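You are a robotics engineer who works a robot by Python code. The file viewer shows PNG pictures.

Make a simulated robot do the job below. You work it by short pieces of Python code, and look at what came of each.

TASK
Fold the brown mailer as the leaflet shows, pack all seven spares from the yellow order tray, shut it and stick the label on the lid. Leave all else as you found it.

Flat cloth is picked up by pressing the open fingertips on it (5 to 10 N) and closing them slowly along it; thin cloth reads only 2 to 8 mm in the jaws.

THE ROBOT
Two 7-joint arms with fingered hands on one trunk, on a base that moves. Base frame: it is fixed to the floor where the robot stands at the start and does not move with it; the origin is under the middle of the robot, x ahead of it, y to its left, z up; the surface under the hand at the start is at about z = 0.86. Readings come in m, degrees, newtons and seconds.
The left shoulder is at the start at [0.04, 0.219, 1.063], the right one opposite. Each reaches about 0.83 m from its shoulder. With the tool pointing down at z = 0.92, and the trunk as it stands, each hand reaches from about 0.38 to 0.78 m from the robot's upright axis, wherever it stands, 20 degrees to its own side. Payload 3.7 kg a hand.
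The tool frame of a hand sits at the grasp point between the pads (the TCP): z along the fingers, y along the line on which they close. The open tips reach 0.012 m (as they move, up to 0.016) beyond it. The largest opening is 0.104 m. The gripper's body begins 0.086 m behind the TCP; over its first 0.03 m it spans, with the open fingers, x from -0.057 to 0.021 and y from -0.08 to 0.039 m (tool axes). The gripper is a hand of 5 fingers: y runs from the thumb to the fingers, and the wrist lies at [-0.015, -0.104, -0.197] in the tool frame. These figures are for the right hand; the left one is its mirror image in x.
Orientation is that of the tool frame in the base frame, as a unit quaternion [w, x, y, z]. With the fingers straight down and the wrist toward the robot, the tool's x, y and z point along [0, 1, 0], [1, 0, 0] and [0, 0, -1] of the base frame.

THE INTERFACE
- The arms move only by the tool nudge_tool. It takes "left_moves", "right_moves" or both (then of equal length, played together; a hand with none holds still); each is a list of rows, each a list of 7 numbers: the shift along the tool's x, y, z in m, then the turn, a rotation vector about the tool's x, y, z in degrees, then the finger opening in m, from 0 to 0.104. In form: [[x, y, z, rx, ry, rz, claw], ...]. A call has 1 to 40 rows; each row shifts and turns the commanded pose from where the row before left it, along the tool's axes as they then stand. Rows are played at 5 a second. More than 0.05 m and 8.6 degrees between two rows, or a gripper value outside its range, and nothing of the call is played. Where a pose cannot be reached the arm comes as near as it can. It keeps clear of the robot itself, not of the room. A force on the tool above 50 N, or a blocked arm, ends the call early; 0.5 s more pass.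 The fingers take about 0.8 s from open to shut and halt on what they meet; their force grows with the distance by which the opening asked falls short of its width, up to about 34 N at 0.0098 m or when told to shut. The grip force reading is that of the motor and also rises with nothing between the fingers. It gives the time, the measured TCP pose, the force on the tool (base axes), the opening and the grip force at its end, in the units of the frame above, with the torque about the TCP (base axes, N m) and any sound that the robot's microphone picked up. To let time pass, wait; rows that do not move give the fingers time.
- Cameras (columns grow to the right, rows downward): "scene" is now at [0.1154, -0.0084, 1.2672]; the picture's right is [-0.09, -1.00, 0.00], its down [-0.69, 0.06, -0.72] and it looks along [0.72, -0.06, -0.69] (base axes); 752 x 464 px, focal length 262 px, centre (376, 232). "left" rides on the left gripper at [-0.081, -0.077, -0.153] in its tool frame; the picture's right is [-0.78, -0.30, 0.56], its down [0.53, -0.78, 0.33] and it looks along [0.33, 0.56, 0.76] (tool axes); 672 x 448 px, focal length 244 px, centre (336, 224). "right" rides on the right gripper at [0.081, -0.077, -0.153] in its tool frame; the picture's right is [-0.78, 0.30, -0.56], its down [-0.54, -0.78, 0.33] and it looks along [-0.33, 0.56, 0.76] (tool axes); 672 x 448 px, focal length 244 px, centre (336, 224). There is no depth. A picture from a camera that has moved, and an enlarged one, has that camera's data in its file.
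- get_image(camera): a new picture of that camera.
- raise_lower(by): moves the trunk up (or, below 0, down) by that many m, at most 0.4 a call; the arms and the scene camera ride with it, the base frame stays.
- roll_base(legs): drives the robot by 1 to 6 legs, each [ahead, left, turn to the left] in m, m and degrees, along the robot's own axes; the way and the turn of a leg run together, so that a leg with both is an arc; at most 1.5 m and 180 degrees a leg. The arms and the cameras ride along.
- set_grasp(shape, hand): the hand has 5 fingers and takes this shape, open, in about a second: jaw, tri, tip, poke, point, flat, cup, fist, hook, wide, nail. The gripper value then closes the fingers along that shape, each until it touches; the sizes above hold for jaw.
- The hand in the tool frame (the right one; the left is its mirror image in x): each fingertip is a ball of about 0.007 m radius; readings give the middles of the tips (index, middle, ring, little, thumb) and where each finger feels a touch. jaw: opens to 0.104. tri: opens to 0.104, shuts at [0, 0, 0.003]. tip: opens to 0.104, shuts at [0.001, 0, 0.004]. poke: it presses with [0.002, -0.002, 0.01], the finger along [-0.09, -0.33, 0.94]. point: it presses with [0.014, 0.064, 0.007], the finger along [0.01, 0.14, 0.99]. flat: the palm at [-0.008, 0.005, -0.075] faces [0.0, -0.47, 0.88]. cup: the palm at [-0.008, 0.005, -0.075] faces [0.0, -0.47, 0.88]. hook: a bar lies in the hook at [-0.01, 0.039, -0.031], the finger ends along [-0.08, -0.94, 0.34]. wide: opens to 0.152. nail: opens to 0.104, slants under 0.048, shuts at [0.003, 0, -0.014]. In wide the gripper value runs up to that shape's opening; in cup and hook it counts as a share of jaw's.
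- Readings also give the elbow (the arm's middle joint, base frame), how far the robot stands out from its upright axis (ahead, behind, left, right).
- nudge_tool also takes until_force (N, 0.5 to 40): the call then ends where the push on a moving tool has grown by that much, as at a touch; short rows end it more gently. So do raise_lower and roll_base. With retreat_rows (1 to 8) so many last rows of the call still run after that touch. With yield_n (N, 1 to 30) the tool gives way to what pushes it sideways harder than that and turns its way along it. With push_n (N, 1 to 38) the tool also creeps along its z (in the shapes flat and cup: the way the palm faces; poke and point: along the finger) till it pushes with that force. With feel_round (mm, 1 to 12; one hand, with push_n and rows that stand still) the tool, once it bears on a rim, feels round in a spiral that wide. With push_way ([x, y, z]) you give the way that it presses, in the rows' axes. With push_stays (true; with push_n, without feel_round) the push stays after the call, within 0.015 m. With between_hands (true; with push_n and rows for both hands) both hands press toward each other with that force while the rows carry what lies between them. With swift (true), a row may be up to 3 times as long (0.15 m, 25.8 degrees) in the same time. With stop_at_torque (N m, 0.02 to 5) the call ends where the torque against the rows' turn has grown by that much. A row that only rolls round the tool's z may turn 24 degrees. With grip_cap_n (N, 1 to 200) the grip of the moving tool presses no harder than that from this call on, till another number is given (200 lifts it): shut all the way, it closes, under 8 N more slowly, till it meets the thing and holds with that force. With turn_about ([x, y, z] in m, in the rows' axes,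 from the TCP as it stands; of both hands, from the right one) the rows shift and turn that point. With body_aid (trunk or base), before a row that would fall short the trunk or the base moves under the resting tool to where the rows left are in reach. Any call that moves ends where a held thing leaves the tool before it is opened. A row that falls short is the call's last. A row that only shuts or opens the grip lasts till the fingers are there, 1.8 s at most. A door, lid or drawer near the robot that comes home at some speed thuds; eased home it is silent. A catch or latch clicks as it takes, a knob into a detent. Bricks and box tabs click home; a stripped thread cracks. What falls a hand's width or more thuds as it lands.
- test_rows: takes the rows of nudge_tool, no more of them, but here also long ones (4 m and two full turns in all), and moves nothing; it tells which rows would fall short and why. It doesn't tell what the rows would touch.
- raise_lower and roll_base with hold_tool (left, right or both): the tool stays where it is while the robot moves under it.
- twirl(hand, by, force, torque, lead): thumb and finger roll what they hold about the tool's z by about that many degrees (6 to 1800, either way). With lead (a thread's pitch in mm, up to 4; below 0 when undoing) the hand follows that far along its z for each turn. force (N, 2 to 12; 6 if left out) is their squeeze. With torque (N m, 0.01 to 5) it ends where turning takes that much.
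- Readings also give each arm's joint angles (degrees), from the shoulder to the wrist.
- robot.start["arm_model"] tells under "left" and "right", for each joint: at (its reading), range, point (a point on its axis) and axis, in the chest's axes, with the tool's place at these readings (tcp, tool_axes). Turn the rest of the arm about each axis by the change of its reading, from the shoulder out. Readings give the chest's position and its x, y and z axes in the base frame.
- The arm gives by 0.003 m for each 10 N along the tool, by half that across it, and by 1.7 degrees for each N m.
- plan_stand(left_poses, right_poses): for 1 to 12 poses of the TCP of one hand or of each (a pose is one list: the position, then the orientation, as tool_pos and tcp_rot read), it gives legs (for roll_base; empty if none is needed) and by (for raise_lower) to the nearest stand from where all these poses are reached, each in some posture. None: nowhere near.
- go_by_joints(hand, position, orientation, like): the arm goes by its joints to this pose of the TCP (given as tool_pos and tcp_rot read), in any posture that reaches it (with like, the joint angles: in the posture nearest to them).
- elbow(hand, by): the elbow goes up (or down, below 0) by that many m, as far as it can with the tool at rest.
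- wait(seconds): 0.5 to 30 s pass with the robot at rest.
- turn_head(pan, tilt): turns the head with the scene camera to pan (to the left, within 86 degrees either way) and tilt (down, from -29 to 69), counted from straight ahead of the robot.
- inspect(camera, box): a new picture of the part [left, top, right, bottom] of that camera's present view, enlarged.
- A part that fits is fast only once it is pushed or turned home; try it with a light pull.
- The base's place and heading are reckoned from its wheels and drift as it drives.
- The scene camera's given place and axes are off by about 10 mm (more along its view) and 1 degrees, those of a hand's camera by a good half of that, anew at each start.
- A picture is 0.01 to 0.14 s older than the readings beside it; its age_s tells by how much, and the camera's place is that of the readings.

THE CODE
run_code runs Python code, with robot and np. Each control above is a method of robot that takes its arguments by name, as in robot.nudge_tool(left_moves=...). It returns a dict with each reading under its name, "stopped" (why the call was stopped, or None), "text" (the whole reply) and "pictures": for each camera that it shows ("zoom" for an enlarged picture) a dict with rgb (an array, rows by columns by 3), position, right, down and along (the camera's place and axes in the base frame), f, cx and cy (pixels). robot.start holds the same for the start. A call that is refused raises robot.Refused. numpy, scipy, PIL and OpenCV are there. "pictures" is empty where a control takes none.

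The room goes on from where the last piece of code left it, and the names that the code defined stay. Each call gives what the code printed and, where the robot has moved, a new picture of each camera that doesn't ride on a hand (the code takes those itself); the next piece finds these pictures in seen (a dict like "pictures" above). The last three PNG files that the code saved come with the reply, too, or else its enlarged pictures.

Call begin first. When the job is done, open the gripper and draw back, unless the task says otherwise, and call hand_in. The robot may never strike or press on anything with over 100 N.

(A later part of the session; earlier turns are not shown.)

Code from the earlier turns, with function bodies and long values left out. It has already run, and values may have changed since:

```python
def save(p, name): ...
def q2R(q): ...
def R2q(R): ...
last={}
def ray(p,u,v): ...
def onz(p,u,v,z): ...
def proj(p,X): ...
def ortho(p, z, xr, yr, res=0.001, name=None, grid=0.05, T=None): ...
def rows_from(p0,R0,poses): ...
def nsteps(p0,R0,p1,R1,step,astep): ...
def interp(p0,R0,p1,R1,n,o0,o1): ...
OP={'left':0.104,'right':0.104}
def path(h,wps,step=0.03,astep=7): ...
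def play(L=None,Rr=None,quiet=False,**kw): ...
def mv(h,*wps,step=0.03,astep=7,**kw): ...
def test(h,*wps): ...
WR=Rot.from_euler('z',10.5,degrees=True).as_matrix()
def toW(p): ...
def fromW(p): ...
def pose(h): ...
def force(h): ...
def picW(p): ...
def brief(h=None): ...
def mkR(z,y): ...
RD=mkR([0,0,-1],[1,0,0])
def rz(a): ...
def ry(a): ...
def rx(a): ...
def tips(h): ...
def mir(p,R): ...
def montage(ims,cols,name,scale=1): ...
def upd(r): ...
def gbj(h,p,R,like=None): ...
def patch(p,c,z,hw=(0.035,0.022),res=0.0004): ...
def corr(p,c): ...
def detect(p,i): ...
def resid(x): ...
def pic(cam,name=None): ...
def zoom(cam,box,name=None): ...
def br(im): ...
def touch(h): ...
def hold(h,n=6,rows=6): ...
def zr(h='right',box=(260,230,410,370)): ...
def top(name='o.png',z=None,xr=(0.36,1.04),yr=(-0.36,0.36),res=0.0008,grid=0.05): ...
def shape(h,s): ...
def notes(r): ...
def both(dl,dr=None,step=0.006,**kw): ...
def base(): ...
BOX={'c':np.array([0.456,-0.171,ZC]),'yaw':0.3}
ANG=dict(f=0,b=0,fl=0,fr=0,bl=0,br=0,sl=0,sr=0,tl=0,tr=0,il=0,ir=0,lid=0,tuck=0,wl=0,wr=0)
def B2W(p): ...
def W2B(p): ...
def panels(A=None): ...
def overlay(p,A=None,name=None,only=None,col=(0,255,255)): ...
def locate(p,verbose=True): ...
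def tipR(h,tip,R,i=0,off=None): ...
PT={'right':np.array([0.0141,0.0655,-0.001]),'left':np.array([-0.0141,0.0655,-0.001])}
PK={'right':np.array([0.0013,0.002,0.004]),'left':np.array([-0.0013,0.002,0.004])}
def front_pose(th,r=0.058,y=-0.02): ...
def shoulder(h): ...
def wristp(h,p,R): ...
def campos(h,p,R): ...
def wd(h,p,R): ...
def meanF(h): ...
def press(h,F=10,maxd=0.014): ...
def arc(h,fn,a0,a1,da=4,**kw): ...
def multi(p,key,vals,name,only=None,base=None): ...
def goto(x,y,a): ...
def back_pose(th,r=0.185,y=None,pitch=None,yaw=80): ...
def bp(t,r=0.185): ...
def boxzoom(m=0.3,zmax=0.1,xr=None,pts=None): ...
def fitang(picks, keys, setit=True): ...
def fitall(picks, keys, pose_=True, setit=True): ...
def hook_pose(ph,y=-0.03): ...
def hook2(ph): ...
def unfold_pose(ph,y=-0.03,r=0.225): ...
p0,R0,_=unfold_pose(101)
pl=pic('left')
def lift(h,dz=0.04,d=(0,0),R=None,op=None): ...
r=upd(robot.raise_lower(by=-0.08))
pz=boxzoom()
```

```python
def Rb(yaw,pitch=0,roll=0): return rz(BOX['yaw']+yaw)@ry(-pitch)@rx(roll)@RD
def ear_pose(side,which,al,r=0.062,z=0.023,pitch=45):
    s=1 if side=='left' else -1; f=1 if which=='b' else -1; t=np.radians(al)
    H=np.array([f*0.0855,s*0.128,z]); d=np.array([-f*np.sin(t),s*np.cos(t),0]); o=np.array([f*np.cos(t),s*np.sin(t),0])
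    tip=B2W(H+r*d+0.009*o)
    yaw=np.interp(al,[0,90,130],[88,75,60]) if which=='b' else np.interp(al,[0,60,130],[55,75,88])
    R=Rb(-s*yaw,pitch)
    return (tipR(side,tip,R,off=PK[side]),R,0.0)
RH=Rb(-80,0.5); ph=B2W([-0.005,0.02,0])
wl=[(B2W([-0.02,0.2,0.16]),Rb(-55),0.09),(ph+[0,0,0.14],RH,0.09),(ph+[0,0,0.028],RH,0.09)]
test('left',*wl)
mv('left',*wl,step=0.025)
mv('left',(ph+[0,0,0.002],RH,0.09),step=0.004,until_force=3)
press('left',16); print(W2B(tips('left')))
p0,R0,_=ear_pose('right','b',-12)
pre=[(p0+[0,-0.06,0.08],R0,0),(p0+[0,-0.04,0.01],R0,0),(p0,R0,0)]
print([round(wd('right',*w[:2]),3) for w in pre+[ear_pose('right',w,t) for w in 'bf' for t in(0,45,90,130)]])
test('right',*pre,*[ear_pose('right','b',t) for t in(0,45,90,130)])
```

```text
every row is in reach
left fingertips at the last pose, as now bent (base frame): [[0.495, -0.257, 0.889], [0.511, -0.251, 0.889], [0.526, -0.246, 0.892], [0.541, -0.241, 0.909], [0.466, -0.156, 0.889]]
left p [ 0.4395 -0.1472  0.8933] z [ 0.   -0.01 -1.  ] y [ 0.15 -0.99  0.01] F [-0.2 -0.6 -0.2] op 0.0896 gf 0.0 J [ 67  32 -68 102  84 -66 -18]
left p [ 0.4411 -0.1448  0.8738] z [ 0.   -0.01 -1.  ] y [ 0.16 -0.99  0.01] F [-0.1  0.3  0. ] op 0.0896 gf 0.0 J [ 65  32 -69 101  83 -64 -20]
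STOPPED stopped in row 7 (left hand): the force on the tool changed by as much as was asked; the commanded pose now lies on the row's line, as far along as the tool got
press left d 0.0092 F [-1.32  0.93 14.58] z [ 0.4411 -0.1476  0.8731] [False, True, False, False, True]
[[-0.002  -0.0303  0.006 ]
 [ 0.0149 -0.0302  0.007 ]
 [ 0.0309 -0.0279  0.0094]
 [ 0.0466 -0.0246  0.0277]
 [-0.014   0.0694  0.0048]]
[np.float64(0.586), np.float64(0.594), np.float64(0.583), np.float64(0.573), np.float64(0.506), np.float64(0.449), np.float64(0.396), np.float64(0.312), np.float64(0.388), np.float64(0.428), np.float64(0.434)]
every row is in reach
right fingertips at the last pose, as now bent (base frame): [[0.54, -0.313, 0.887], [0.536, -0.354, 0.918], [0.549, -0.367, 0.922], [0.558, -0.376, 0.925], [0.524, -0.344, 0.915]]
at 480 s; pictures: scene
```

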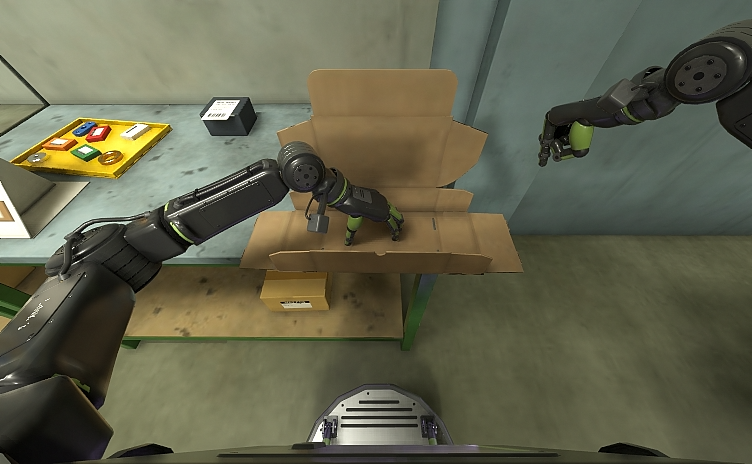

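```python
def rep(h,b):
    o='left' if h=='right' else 'right'
    print(b,meanF(h),W2B(tips(h)[0]),touch(h),'other',np.round(WR.T@np.array(last[o+'_mean force']),2))
mv('right',*pre,step=0.02)
fn=lambda t: ear_pose('right','b',t)
a=-12
for b in (30,60,90):
    arc('right',fn,a,b,da=4); a=b; rep('right',b)
pl=pic('left'); overlay(pl,dict(br=90),'l.png'); pr=pic('right'); overlay(pr,dict(br=90),'r.png');
```

```text
right p [ 0.5498 -0.358   0.8892] z [ 0.04  0.71 -0.71] y [0.04 0.7  0.71] F [ 0.2 -0.5 -0.2] op 0.0 gf 0.0 J [ 56  36 -50  44 141 -86 -96]
30 [ 0.79 -0.49 -0.17] [ 0.0612 -0.1889  0.0218] [[0.0069, 0.01, -0.0156], None, None, None, None] other [-0.94  0.18 14.32]
60 [ 0.54 -0.54  0.17] [ 0.0313 -0.1791  0.0177] [[0.0112, -0.0049, 0.0006], None, None, None, None] other [-1.27  0.3  14.37]
90 [-0.29 -0.87 -0.18] [ 0.0202 -0.138   0.0212] [[0.0052, 0.0045, 0.0102], None, None, None, None] other [-0.63  0.51 13.96]
at 493 s; pictures: scene, l.png, r.png
```

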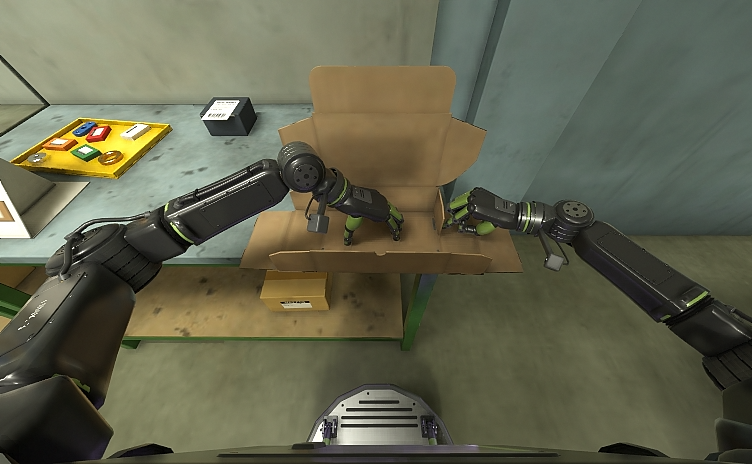

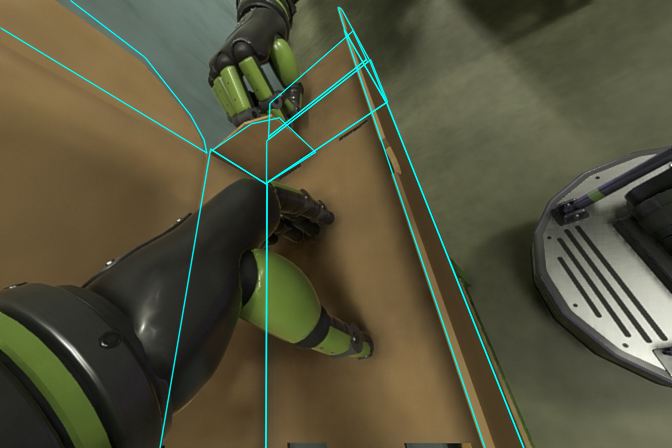

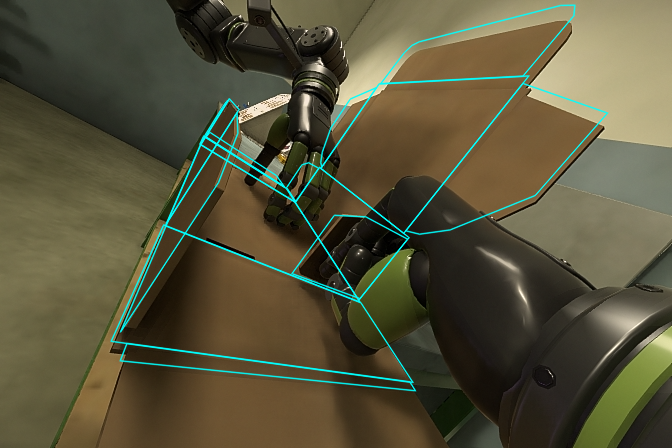

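```python
fn2=lambda t: ear_pose('right','b',t,r=np.interp(t,[90,128],[0.062,0.066]),z=np.interp(t,[90,128],[0.022,0.015]))
arc('right',fn2,90,128,da=4); rep('right',128)
pl=pic('left'); i1=multi(pl,'br',[110,120,130,140],None,['br'])
fn3=lambda t: ear_pose('right','b',t,r=0.066,z=0.0145)
arc('right',fn3,128,75,da=5); rep('right',75)
pl=pic('left'); i2=multi(pl,'br',[80,90,100,110],None,['br']); montage([i1,i2],2,'m.png')
pz=boxzoom(); multi(pz,'b',[80,85,90,95],'o.png',['wl','wr']); pr=pic('right'); overlay(pr,dict(br=90),'r.png');
```

```text
128 [-0.54 -0.86  0.21] [ 0.0276 -0.0954  0.0151] [None, [-0.0118, 0.0383, -0.0239], None, None, None] other [-0.29  0.69 14.32]
75 [-0.05 -0.26 -0.09] [ 0.0213 -0.156   0.0142] None other [-0.97  0.24 14.54]
at 500 s; pictures: scene, m.png, o.png, r.png
```

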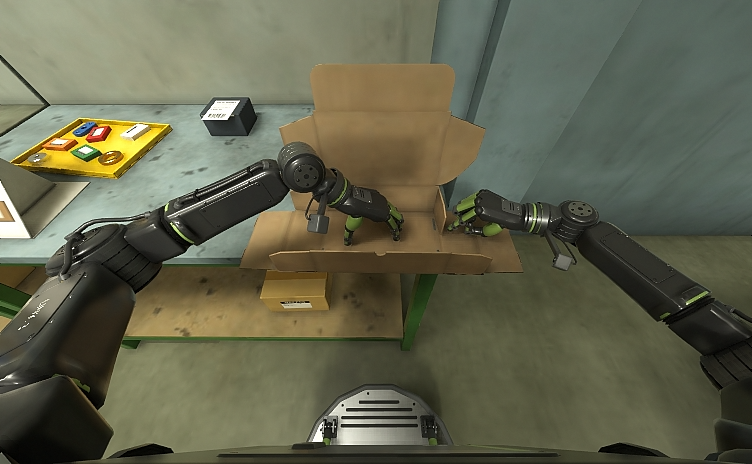

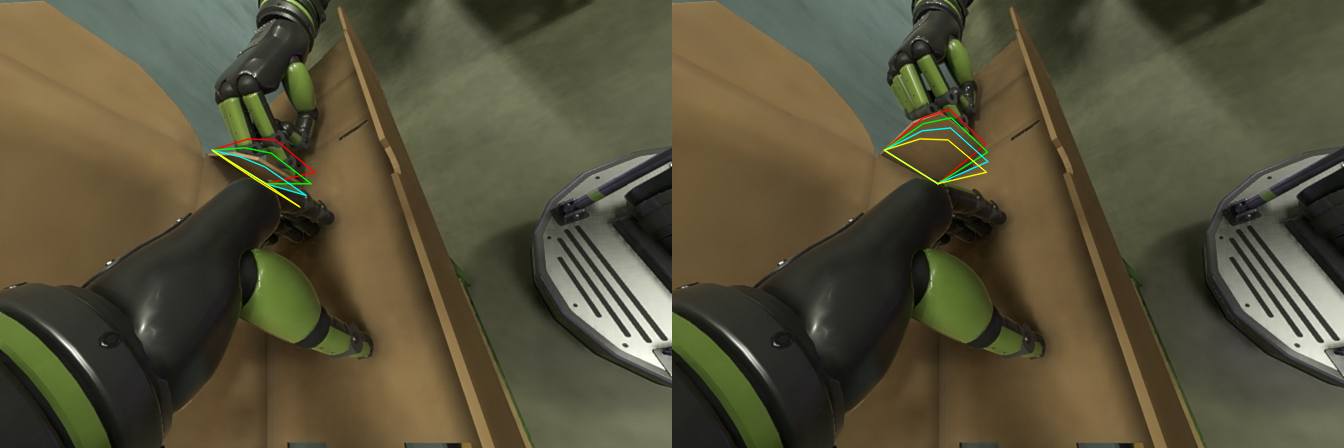

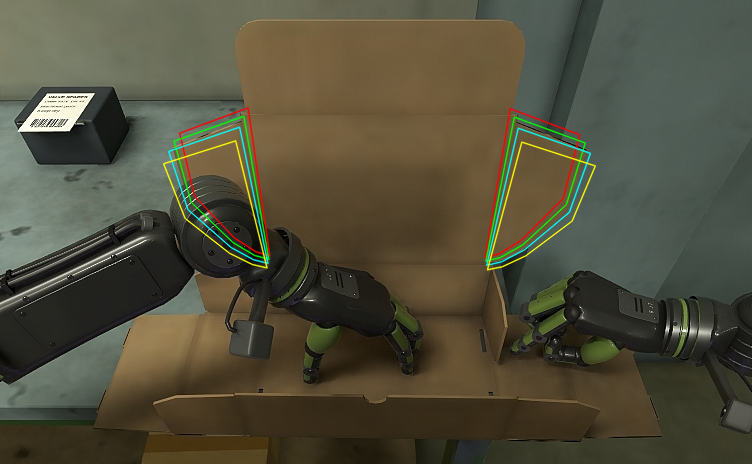

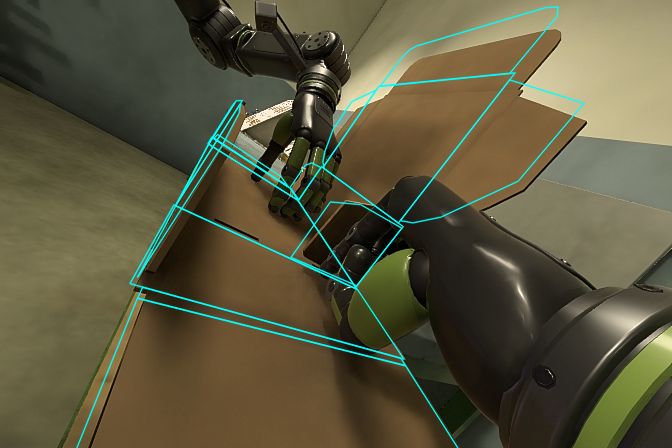

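```python
ANG.update(br=87,b=86)
p,R=pose('right')
p0,R0,_=ear_pose('right','f',-14)
pre=[(p+[0,-0.04,0.03],R,0),(p+[-0.02,-0.085,0.10],R,0),(p0+[-0.005,-0.04,0.09],R0,0),(p0,R0,0)]
print([round(wd('right',*w[:2]),3) for w in pre])
test('right',*pre,*[ear_pose('right','f',t) for t in(0,45,90,130)])
```

```text
[np.float64(0.468), np.float64(0.453), np.float64(0.279), np.float64(0.301)]
every row is in reach
right fingertips at the last pose, as now bent (base frame): [[0.477, -0.326, 0.885], [0.493, -0.362, 0.918], [0.51, -0.368, 0.921], [0.523, -0.372, 0.924], [0.478, -0.359, 0.914]]
at 500 s; pictures: scene
```

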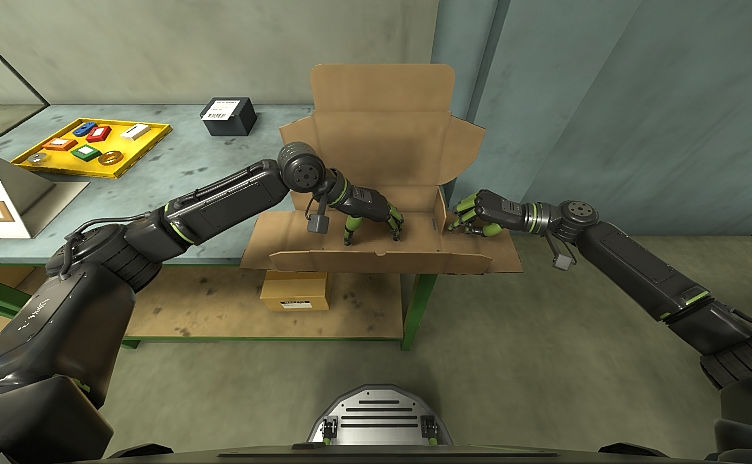

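```python
def ear_pose(side,which,al,r=None,z=None,pitch=None):
    s=1 if side=='left' else -1; f=1 if which=='b' else -1; t=np.radians(al)
    r=np.interp(al,[60,130],[0.060,0.065]) if r is None else r
    z=np.interp(al,[0,130],[0.026,0.014]) if z is None else z
    pitch=np.interp(al,[-20,20],[52,48]) if pitch is None else pitch
    H=np.array([f*0.0855,s*0.128,z]); d=np.array([-f*np.sin(t),s*np.cos(t),0]); o=np.array([f*np.cos(t),s*np.sin(t),0])
    tip=B2W(H+r*d+0.009*o)
    yaw=np.interp(al,[0,90,130],[88,80,70]) if which=='b' else np.interp(al,[0,60,130],[40,68,83])
    R=Rb(-s*yaw,pitch)
    return (tipR(side,tip,R,off=PK[side]),R,0.0)
p,R=pose('right')
p0,R0,_=ear_pose('right','f',-24)
pre=[(p+[0,-0.04,0.03],R,0),(p+[-0.02,-0.085,0.10],R,0),(p0+[0.0,-0.05,0.075],Rb(58,50),0),(p0+[0,-0.02,0.01],Rb(50,52),0),(p0,R0,0)]
print([round(wd('right',*w[:2]),3) for w in pre])
r=mv('right',*pre,step=0.02)
fn=lambda t: ear_pose('right','f',t)
a=-24
for b in (30,90,131):
    arc('right',fn,a,b,da=4); a=b; rep('right',b)
pl=pic('left'); i1=multi(pl,'fr',[110,120,130,140],None,['fr'])
fn3=lambda t: ear_pose('right','f',t,r=0.065,z=0.014)
arc('right',fn3,131,72,da=5); rep('right',72)
pl=pic('left'); i2=multi(pl,'fr',[80,90,100,110],None,['fr']); montage([i1,i2],2,'m.png')
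p,R=pose('right'); mv('right',(p+[-0.01,-0.05,0.03],R),(p+[-0.01,-0.09,0.11],R),step=0.02)
ANG['fr']=90
pz=boxzoom(); overlay(pz,None,'o.png'); pr=pic('right'); overlay(pr,None,'r.png');
```

```text
[np.float64(0.468), np.float64(0.453), np.float64(0.301), np.float64(0.296), np.float64(0.267)]
right p [ 0.3241 -0.3478  0.8907] z [ 0.61  0.5  -0.61] y [0.48 0.39 0.79] F [ 0.1 -0.2  0.2] op 0.0 gf 0.0 J [-42  36  13 135 118 -22 -82]
30 [-0.49 -0.37  0.35] [-0.0688 -0.1845  0.0218] [[-0.0034, 0.0012, 0.0103], None, None, None, None] other [-0.41  0.31 13.35]
90 [ 0.32 -0.46  0.14] [-0.0222 -0.1382  0.0153] [[0.0055, 0.0014, 0.0106], None, None, None, None] other [-0.74  0.28 14.44]
131 [ 0.44 -1.38 -0.52] [-0.0346 -0.1012  0.0119] [[0.0058, -0.0044, 0.008], None, None, None, None] other [-1.16  0.45 14.18]
72 [-0.08  0.08 -0.22] [-0.0273 -0.1572  0.012 ] None other [-0.54 -0.1  13.98]
right p [ 0.4045 -0.4179  0.9877] z [ 0.26  0.7  -0.67] y [0.24 0.62 0.74] F [-0.1 -0.7 -0.7] op 0.0 gf 0.1 J [  1  60   6 105 139 -62 -71]
at 522 s; pictures: scene, m.png, o.png, r.png
```

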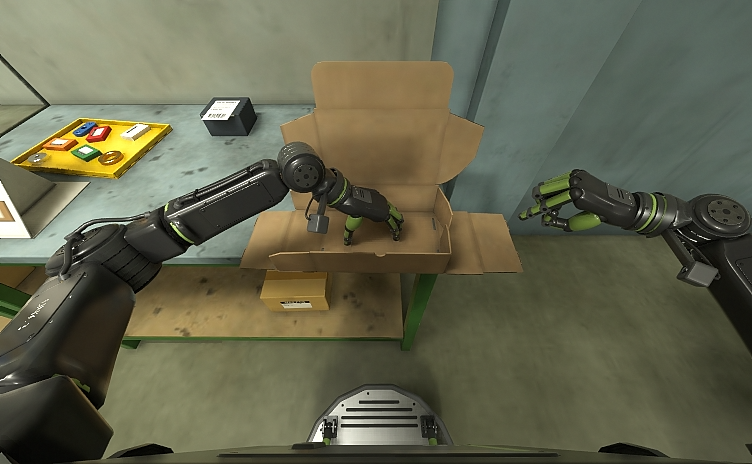

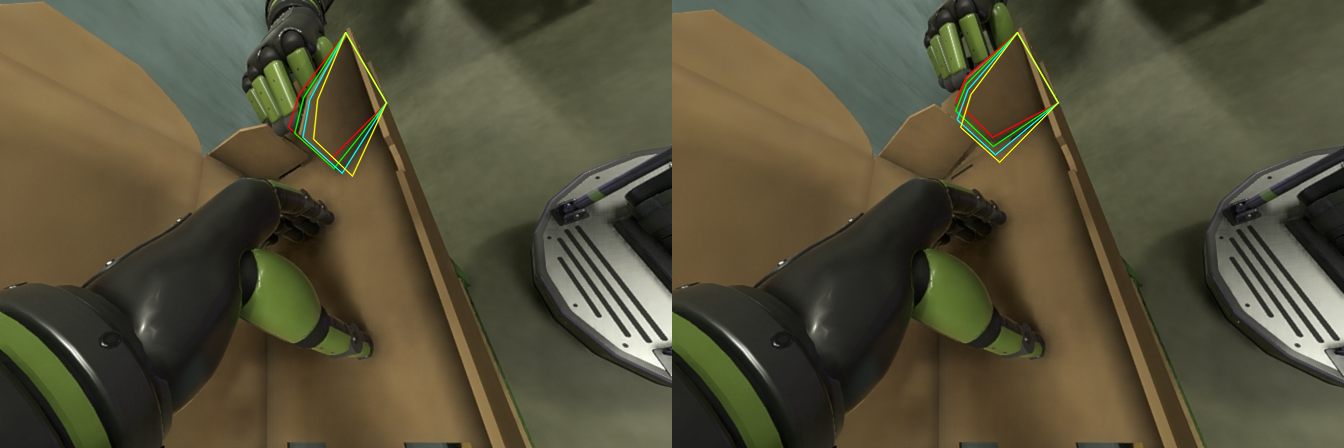

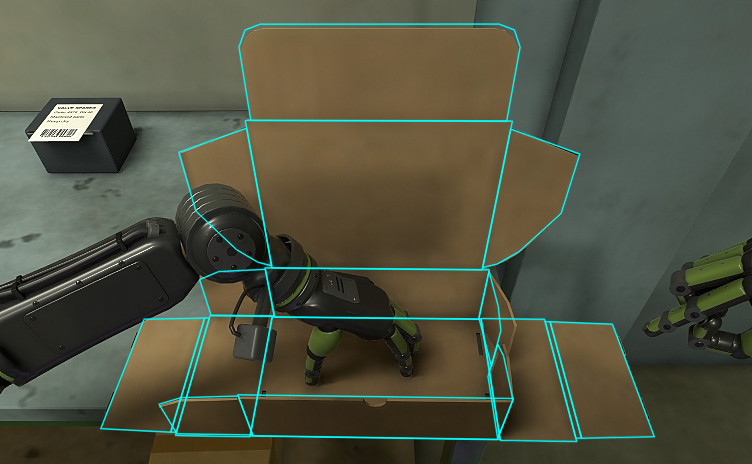

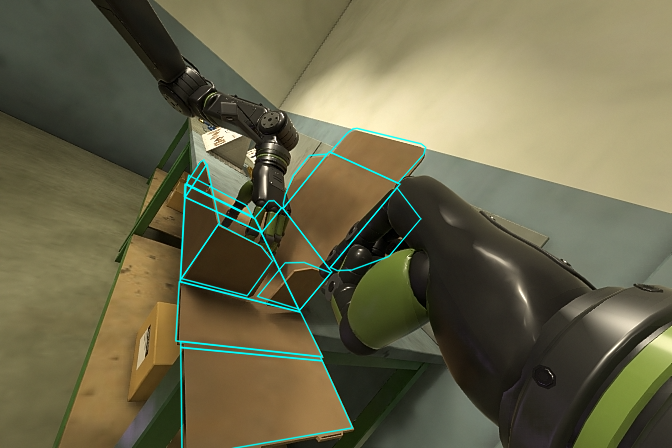

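```python
shape('right','point'); OP['right']=0
def ear2(side,which,al,r=None,z=None):
    s=1 if side=='left' else -1; f=1 if which=='b' else -1; t=np.radians(al)
    r=np.interp(al,[70,132],[0.056,0.068]) if r is None else r
    z=np.interp(al,[70,132],[0.032,0.019]) if z is None else z
    H=np.array([f*0.0855,s*0.128,z]); d=np.array([-f*np.sin(t),s*np.cos(t),0]); o=np.array([f*np.cos(t),s*np.sin(t),0])
    tip=B2W(H+r*d+0.009*o)
    yaw=np.interp(al,[0,60,130],[88,85,78]) if which=='b' else np.interp(al,[0,60,130],[45,75,88])
    R=Rb(-s*yaw,25)
    return (tipR(side,tip,R,off=PT[side]),R,0.0)
p0,R0,_=ear2('right','b',55)
pre=[(p0+[0,-0.05,0.08],R0,0),(p0+[0,-0.02,0.01],R0,0),(p0,R0,0)]
test('right',*pre,ear2('right','b',132))
mv('right',*pre,step=0.02)
fn=lambda t: ear2('right','b',t)
arc('right',fn,55,100,da=4); rep('right',100)
arc('right',fn,100,132,da=4); rep('right',132)
pl=pic('left'); i1=multi(pl,'br',[110,120,130,140],None,['br'])
fn3=lambda t: ear2('right','b',t,r=0.068,z=0.018)
arc('right',fn3,132,70,da=5); rep('right',70)
pl=pic('left'); i2=multi(pl,'br',[80,90,100,110],None,['br']); montage([i1,i2],2,'m.png')
pz=boxzoom(); multi(pz,'b',[80,85,90,95],'o.png',['wl','wr']); pr=pic('right'); overlay(pr,dict(br=95),'r.png');
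```

```text
right point 0.0 [[0.0129, 0.0623, 0.001], [-0.0108, -0.0089, -0.0515], [-0.0253, -0.0104, -0.0587], [-0.0357, -0.0099, -0.062], [0.019, 0.0322, -0.0274]]
every row is in reach
right fingertips at the last pose, as now bent (base frame): [[0.538, -0.308, 0.88], [0.557, -0.394, 0.898], [0.572, -0.4, 0.904], [0.584, -0.402, 0.906], [0.53, -0.346, 0.893]]
right p [ 0.4961 -0.3925  0.8675] z [ 0.04  0.42 -0.91] y [0.09 0.9  0.42] F [-0.4  1.3  0.8] op 0.0 gf 0.1 J [ 42  45 -31  73 113 -82 -76]
100 [ 0.04 -0.15  0.15] [ 0.0235 -0.1301  0.0187] None other [-1.15  0.45 14.5 ]
132 [-0.66 -0.36  0.42] [ 0.0312 -0.0912  0.0174] [[0.0105, 0.0688, 0.0044], None, None, None, None] other [-0.55 -0.37 14.07]
70 [-0.01 -0.13  0.11] [ 0.0245 -0.1613  0.0153] None other [-0.93  0.65 14.67]
at 536 s; pictures: scene, m.png, o.png, r.png
```

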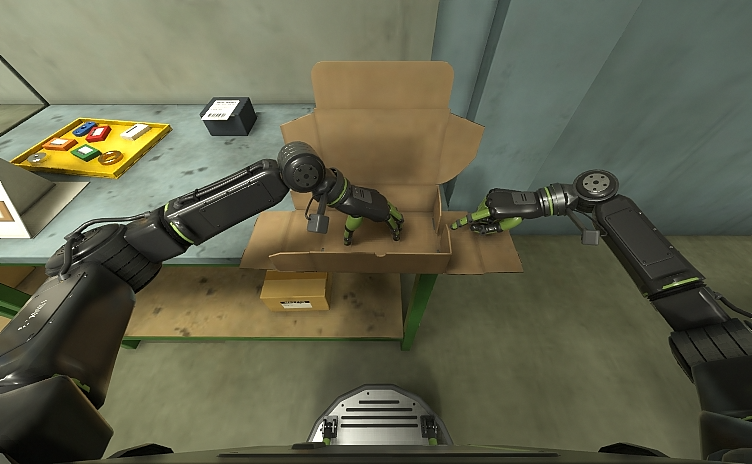

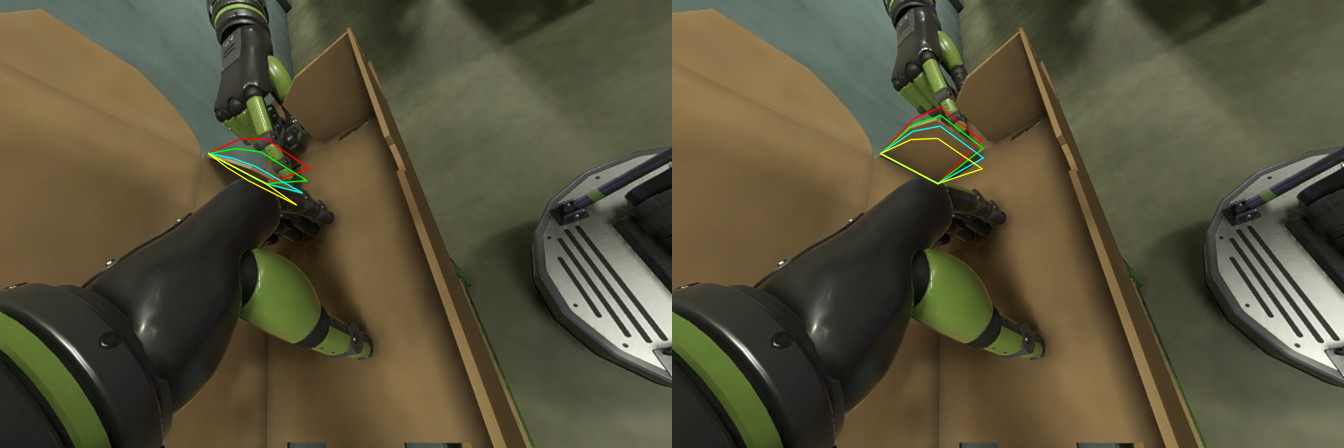

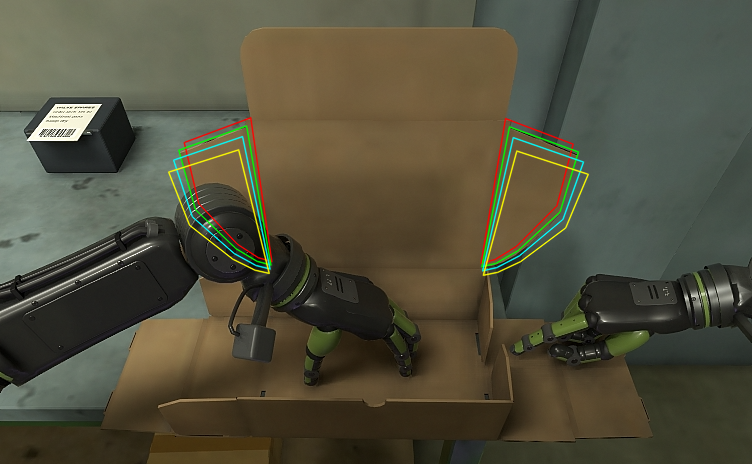

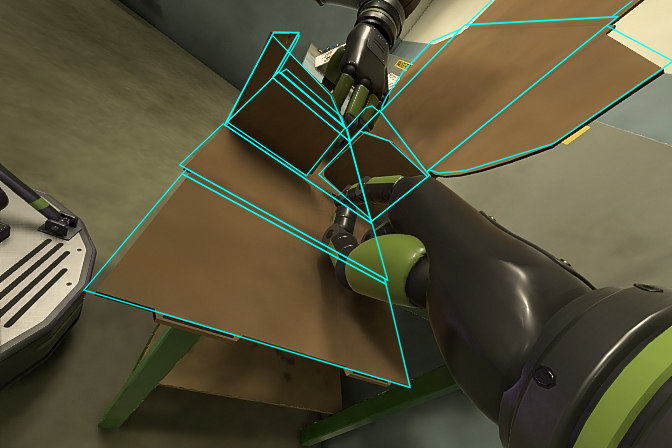

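```python
ANG['br']=93
p,R=pose('right')
p0,R0,_=ear2('right','f',68)
mv('right',(p+[0,-0.015,0.012],R),(p0+[0,-0.01,0.003],R0),(p0,R0),step=0.015)
fn=lambda t: ear2('right','f',t)
arc('right',fn,68,135,da=4); rep('right',135)
fn3=lambda t: ear2('right','f',t,r=0.068,z=0.018)
arc('right',fn3,135,70,da=5); rep('right',70)
pl=pic('left'); multi(pl,'fr',[80,90,100,110],'l.png',['fr'])
p,R=pose('right'); mv('right',(p+[-0.0,-0.04,0.03],R),(p+[-0.01,-0.08,0.14],R),step=0.02)
ANG['fr']=93
pz=boxzoom(); overlay(pz,None,'o.png'); pr=pic('right'); overlay(pr,None,'r.png');
```

```text
right p [ 0.4053 -0.3854  0.8666] z [ 0.1   0.41 -0.91] y [0.23 0.88 0.42] F [-0.3  0.1 -0.3] op 0.0001 gf 0.1 J [ 17  62 -22 104 117 -60 -66]
135 [ 0.37 -0.46  0.05] [-0.0313 -0.0878  0.0171] [[0.0177, 0.0678, 0.0046], None, None, None, None] other [-1.03  0.34 14.35]
70 [ 0.22  0.24 -0.24] [-0.0251 -0.1609  0.0158] None other [-0.94  0.4  14.14]
right p [ 0.4082 -0.4653  0.9936] z [ 0.1   0.41 -0.91] y [0.22 0.88 0.42] F [-0.5  0.2  0. ] op 0.0001 gf 0.0 J [ 26  71 -13  98 129 -76 -62]
at 548 s; pictures: scene, l.png, o.png, r.png
```

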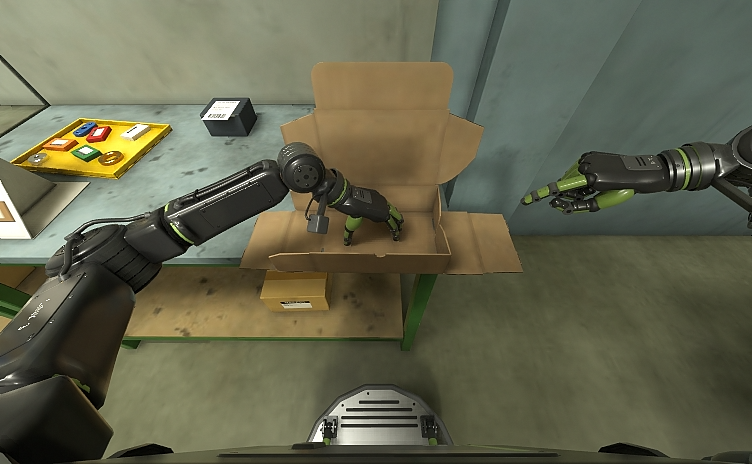

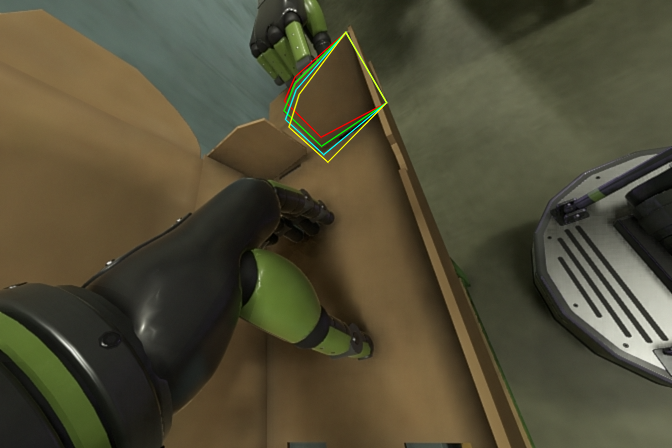

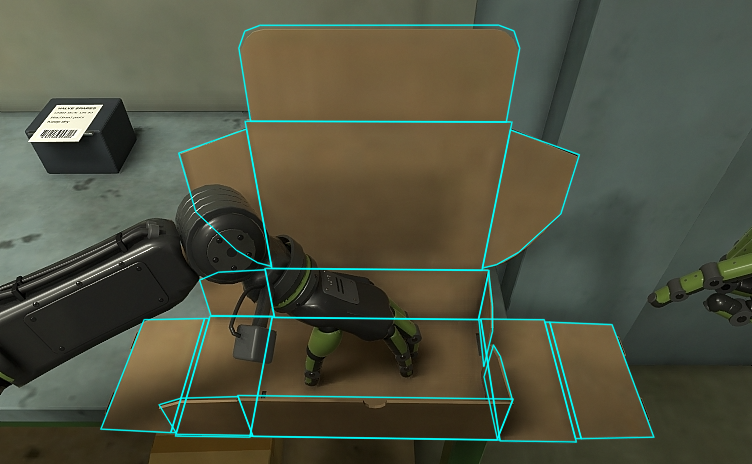

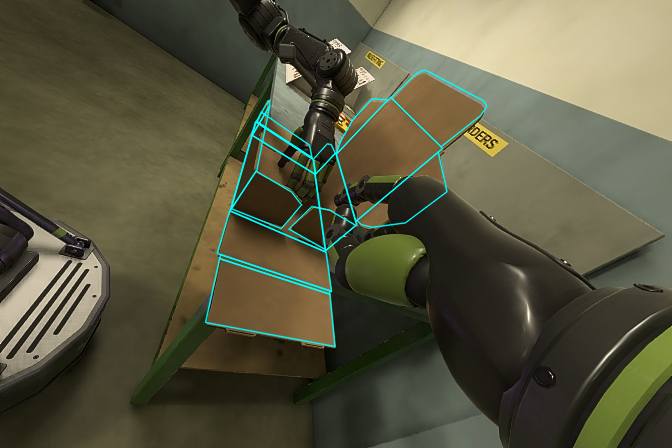

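```python
ANG.update(f=88.5,fr=91)
lift('left',0.13)
mv('left',(B2W([-0.02,0.27,0.17]),Rb(-65,10)),step=0.025)
shape('left','point'); OP['left']=0
shape('right','jaw')
pz=boxzoom(); locate(pz); overlay(pz,None,'o.png')
RH=Rb(80,0.5); ph=B2W([-0.005,-0.02,0])
wr=[(B2W([-0.02,-0.2,0.17]),Rb(75),0.09),(ph+[0,0,0.14],RH,0.09),(ph+[0,0,0.028],RH,0.09)]
test('right',*wr)
mv('right',*wr,step=0.025)
mv('right',(ph+[0,0,0.002],RH,0.09),step=0.004,until_force=3)
press('right',16); print(W2B(tips('right')))
```

```text
left p [ 0.4393 -0.1503  1.0025] z [ 0.01 -0.02 -1.  ] y [ 0.16 -0.99  0.02] F [-0.3 -0.7 -0.1] op 0.0918 gf 0.1 J [ 77  30 -61 102  91 -76 -13]
left p [0.43   0.1039 1.0316] z [ 0.07 -0.16 -0.98] y [ 0.4  -0.9   0.17] F [-0.   0.5  0.5] op 0.0918 gf 0.1 J [ 64  72 -45 105 114 -73 -35]
left point 0.0 [[-0.0146, 0.0667, -0.0016], [0.0101, -0.0072, -0.056], [0.0263, -0.0104, -0.0569], [0.0386, -0.0094, -0.0621], [-0.0192, 0.0321, -0.0252]]
right jaw 0.0977 [[0.0063, 0.0585, 0.003], [-0.0114, 0.0549, 0.004], [-0.0268, 0.0534, 0.0017], [-0.0423, 0.0473, -0.0136], [0.0006, -0.0561, 0.0024]]
slots 2 {'c': array([ 0.4455, -0.1658,  0.8635]), 'yaw': np.float64(-0.9049677514054005)}
every row is in reach
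right fingertips at the last pose, as now bent (base frame): [[0.484, -0.187, 0.888], [0.501, -0.191, 0.887], [0.517, -0.191, 0.89], [0.533, -0.195, 0.907], [0.488, -0.303, 0.888]]
right p [ 0.4364 -0.1884  0.8917] z [ 0.    0.01 -1.  ] y [0.19 0.98 0.01] F [ 0.6 -0.8 -0.3] op 0.0889 gf 0.1 J [ 56  30 -55 104  76 -76 -18]
right p [ 0.4397 -0.1843  0.8749] z [-0.    0.01 -1.  ] y [0.19 0.98 0.01] F [0.2 0.1 0.3] op 0.0889 gf 0.1 J [ 55  30 -56 102  75 -74 -20]
STOPPED stopped in row 6 (right hand): the force on the tool changed by as much as was asked; the commanded pose now lies on the row's line, as far along as the tool got
press right d 0.0093 F [ 0.23  0.72 14.25] z [ 0.4408 -0.1847  0.8734] [False, True, False, False, True]
[[-0.0009  0.032   0.006 ]
 [ 0.0148  0.0258  0.0074]
 [ 0.031   0.0284  0.0097]
 [ 0.0463  0.0248  0.0273]
 [-0.0132 -0.0696  0.0063]]
at 570 s; pictures: scene, o.png
```

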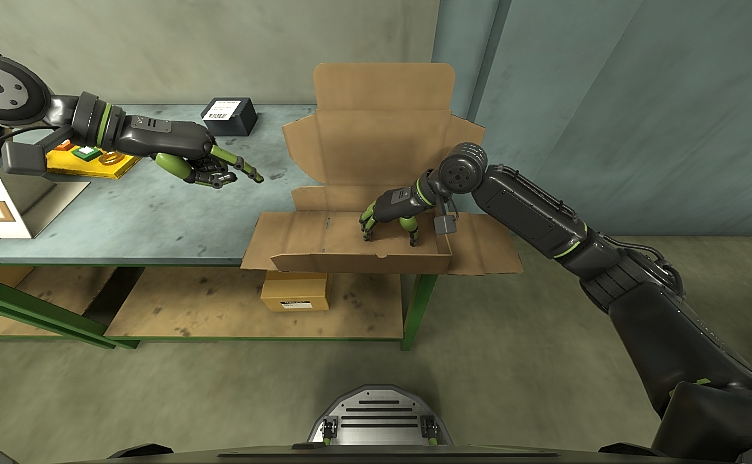

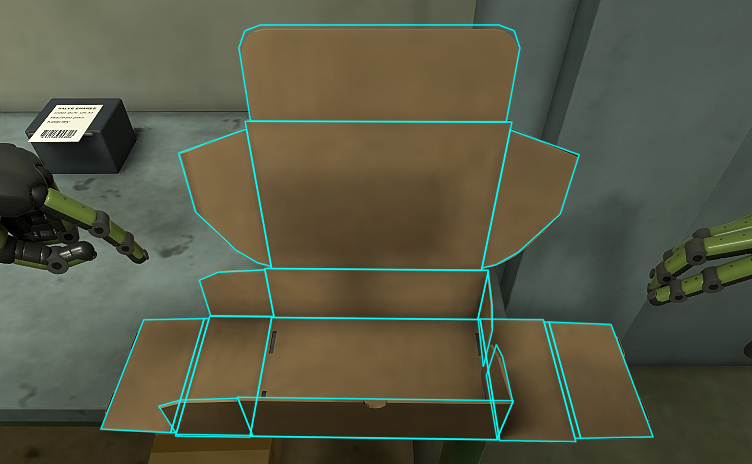

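```python
def ear3(side,which,al,r=None,z=None):
    s=1 if side=='left' else -1; f=1 if which=='b' else -1; t=np.radians(al)
    r=np.interp(al,[60,137],[0.058,0.068]) if r is None else r
    z=np.interp(al,[0,137],[0.040,0.021]) if z is None else z
    H=np.array([f*0.0865,s*0.128,z]); d=np.array([-f*np.sin(t),s*np.cos(t),0]); o=np.array([f*np.cos(t),s*np.sin(t),0])
    tip=B2W(H+r*d+0.009*o)
    yaw=np.interp(al,[0,60,130],[88,85,78]) if which=='b' else np.interp(al,[0,60,130],[60,78,88])
    R=Rb(-s*yaw,25)
    return (tipR(side,tip,R,off=PT[side]),R,0.0)
p0,R0,_=ear3('left','b',-16)
pre=[(p0+[0,0.07,0.08],R0,0),(p0+[0,0.04,0.01],R0,0),(p0,R0,0)]
test('left',*pre,ear3('left','b',60),ear3('left','b',137))
mv('left',*pre,step=0.02); print(toW(last['left_elbow']))
fn=lambda t: ear3('left','b',t)
arc('left',fn,-16,90,da=4); rep('left',90)
arc('left',fn,90,137,da=4); rep('left',137)
pr=pic('right'); i1=multi(pr,'bl',[110,120,130,140],None,['bl'])
fn3=lambda t: ear3('left','b',t,r=0.068,z=0.020)
arc('left',fn3,137,70,da=5); rep('left',70)
pr=pic('right'); i2=multi(pr,'bl',[80,90,100,110],None,['bl']); montage([i1,i2],2,'m.png')
pz=boxzoom(); multi(pz,'b',[80,85,90,95],'o.png',['wl','wr']);
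```

```text
every row is in reach
left fingertips at the last pose, as now bent (base frame): [[0.513, -0.134, 0.882], [0.503, -0.043, 0.905], [0.515, -0.033, 0.909], [0.526, -0.027, 0.912], [0.495, -0.097, 0.893]]
left p [0.5749 0.0742 0.8745] z [ 0.01 -0.42 -0.91] y [ 0.02 -0.91  0.42] F [-0.1 -0.5 -0.8] op 0.0 gf 0.1 J [ 66  30 -47  32 116 -93 -95]
[0.2972 0.2046 1.0369]
90 [-0.35  0.39 -0.09] [0.0228 0.1375 0.0242] [[-0.0196, 0.0684, 0.0056], None, None, None, None] other [ 0.02  0.64 13.91]
137 [-0.92  0.85  0.38] [0.0329 0.0853 0.0203] [[-0.01, 0.0693, 0.0048], None, None, None, None] other [ 0.11  0.71 13.9 ]
70 [-0.1  -0.22  0.03] [0.0253 0.1633 0.0168] None other [ 0.11  0.3  13.84]
at 588 s; pictures: scene, m.png, o.png
```

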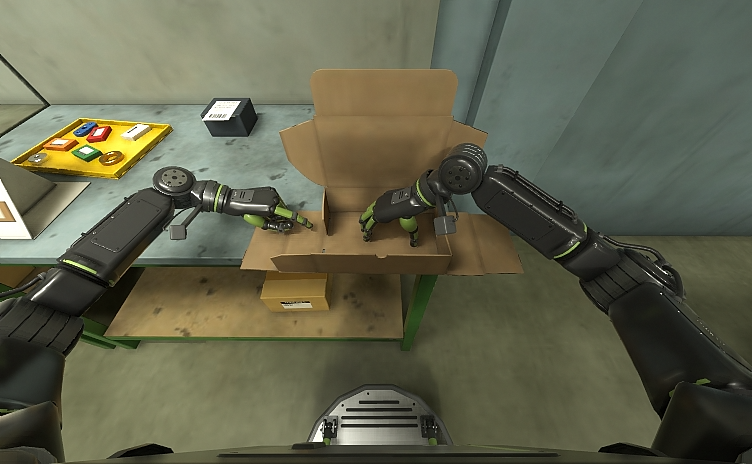

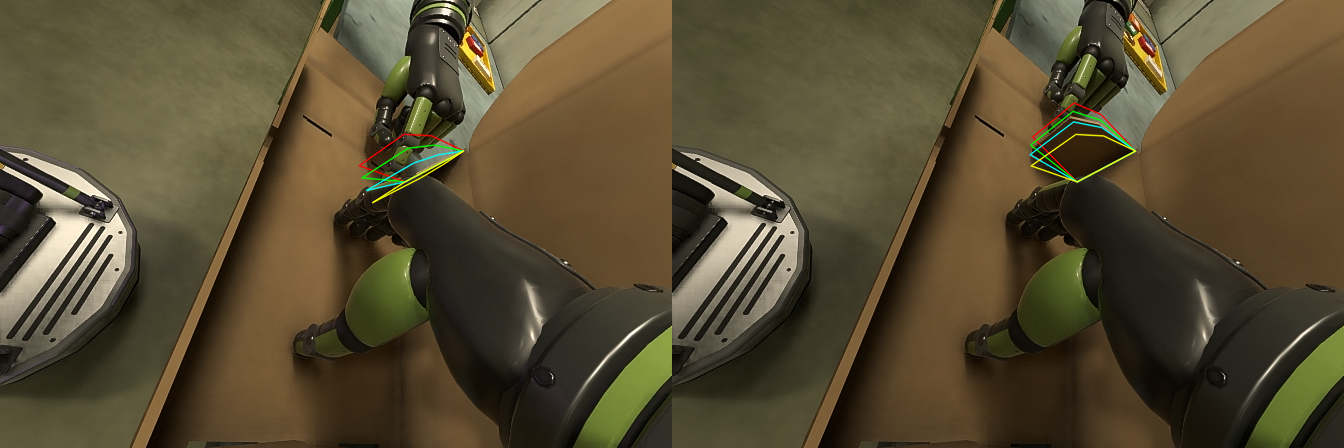

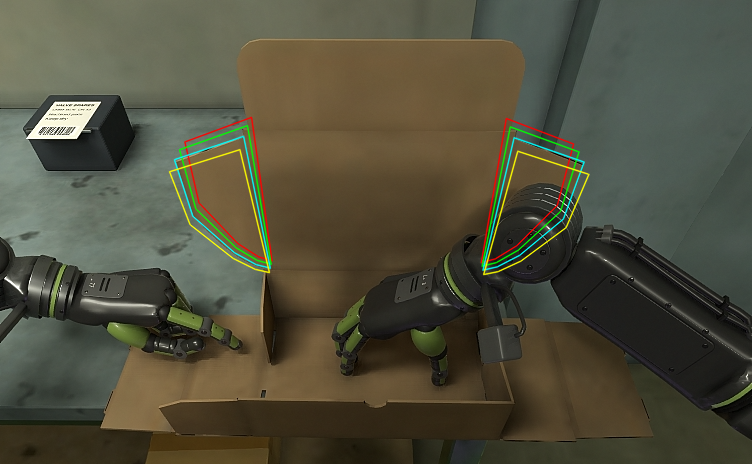

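```python
ANG.update(bl=95,b=90)
p,R=pose('left')
p0,R0,_=ear3('left','f',-20)
pre=[(p+[0,0.04,0.03],R,0),(p+[-0.02,0.085,0.10],R,0),(p0+[0.0,0.05,0.075],Rb(-68,25),0),(p0+[0,0.025,0.01],Rb(-62,25),0),(p0,R0,0)]
print([round(wd('left',*w[:2]),3) for w in pre])
test('left',*pre,ear3('left','f',60),ear3('left','f',137))
r=mv('left',*pre,step=0.02)
fn=lambda t: ear3('left','f',t)
arc('left',fn,-20,90,da=4); rep('left',90)
arc('left',fn,90,138,da=4); rep('left',138)
fn3=lambda t: ear3('left','f',t,r=0.068,z=0.020)
arc('left',fn3,138,70,da=5); rep('left',70)
pr=pic('right'); multi(pr,'fl',[80,90,100,110],'r.png',['fl'])
p,R=pose('left'); mv('left',(p+[-0.0,0.04,0.03],R),(p+[-0.0,0.06,0.12],R),step=0.02)
ANG['fl']=94
pz=boxzoom(); overlay(pz,None,'o.png'); pl=pic('left'); overlay(pl,None,'l.png');
```

```text
[np.float64(0.512), np.float64(0.504), np.float64(0.339), np.float64(0.323), np.float64(0.306)]
every row is in reach
left fingertips at the last pose, as now bent (base frame): [[0.445, -0.144, 0.881], [0.451, -0.054, 0.905], [0.465, -0.046, 0.909], [0.477, -0.042, 0.912], [0.434, -0.105, 0.893]]
left p [0.3161 0.0731 0.8755] z [ 0.2  -0.36 -0.91] y [ 0.44 -0.8   0.42] F [ 0.1 -0.2 -0.3] op 0.0958 gf 0.1 J [ 33  97 -66 129 157 -21 -95]
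90 [-0.06  0.9   0.18] [-0.0238  0.1406  0.0241] [[-0.0146, 0.0696, 0.0052], None, None, None, None] other [-0.67  0.07 14.19]
138 [ 0.25  0.9  -0.04] [-0.0345  0.0865  0.02  ] [[-0.0191, 0.0678, 0.005], None, None, None, None] other [-0.66  0.15 14.42]
70 [-0.06  0.17 -0.13] [-0.0281  0.1601  0.0163] None other [-0.53  0.26 14.09]
left p [0.425  0.1135 0.976 ] z [ 0.07 -0.41 -0.91] y [ 0.15 -0.9   0.42] F [ 0.4 -0.4  0.5] op 0.0962 gf 0.2 J [ 56  74 -54  95 139 -69 -72]
at 610 s; pictures: scene, r.png, o.png, l.png
```

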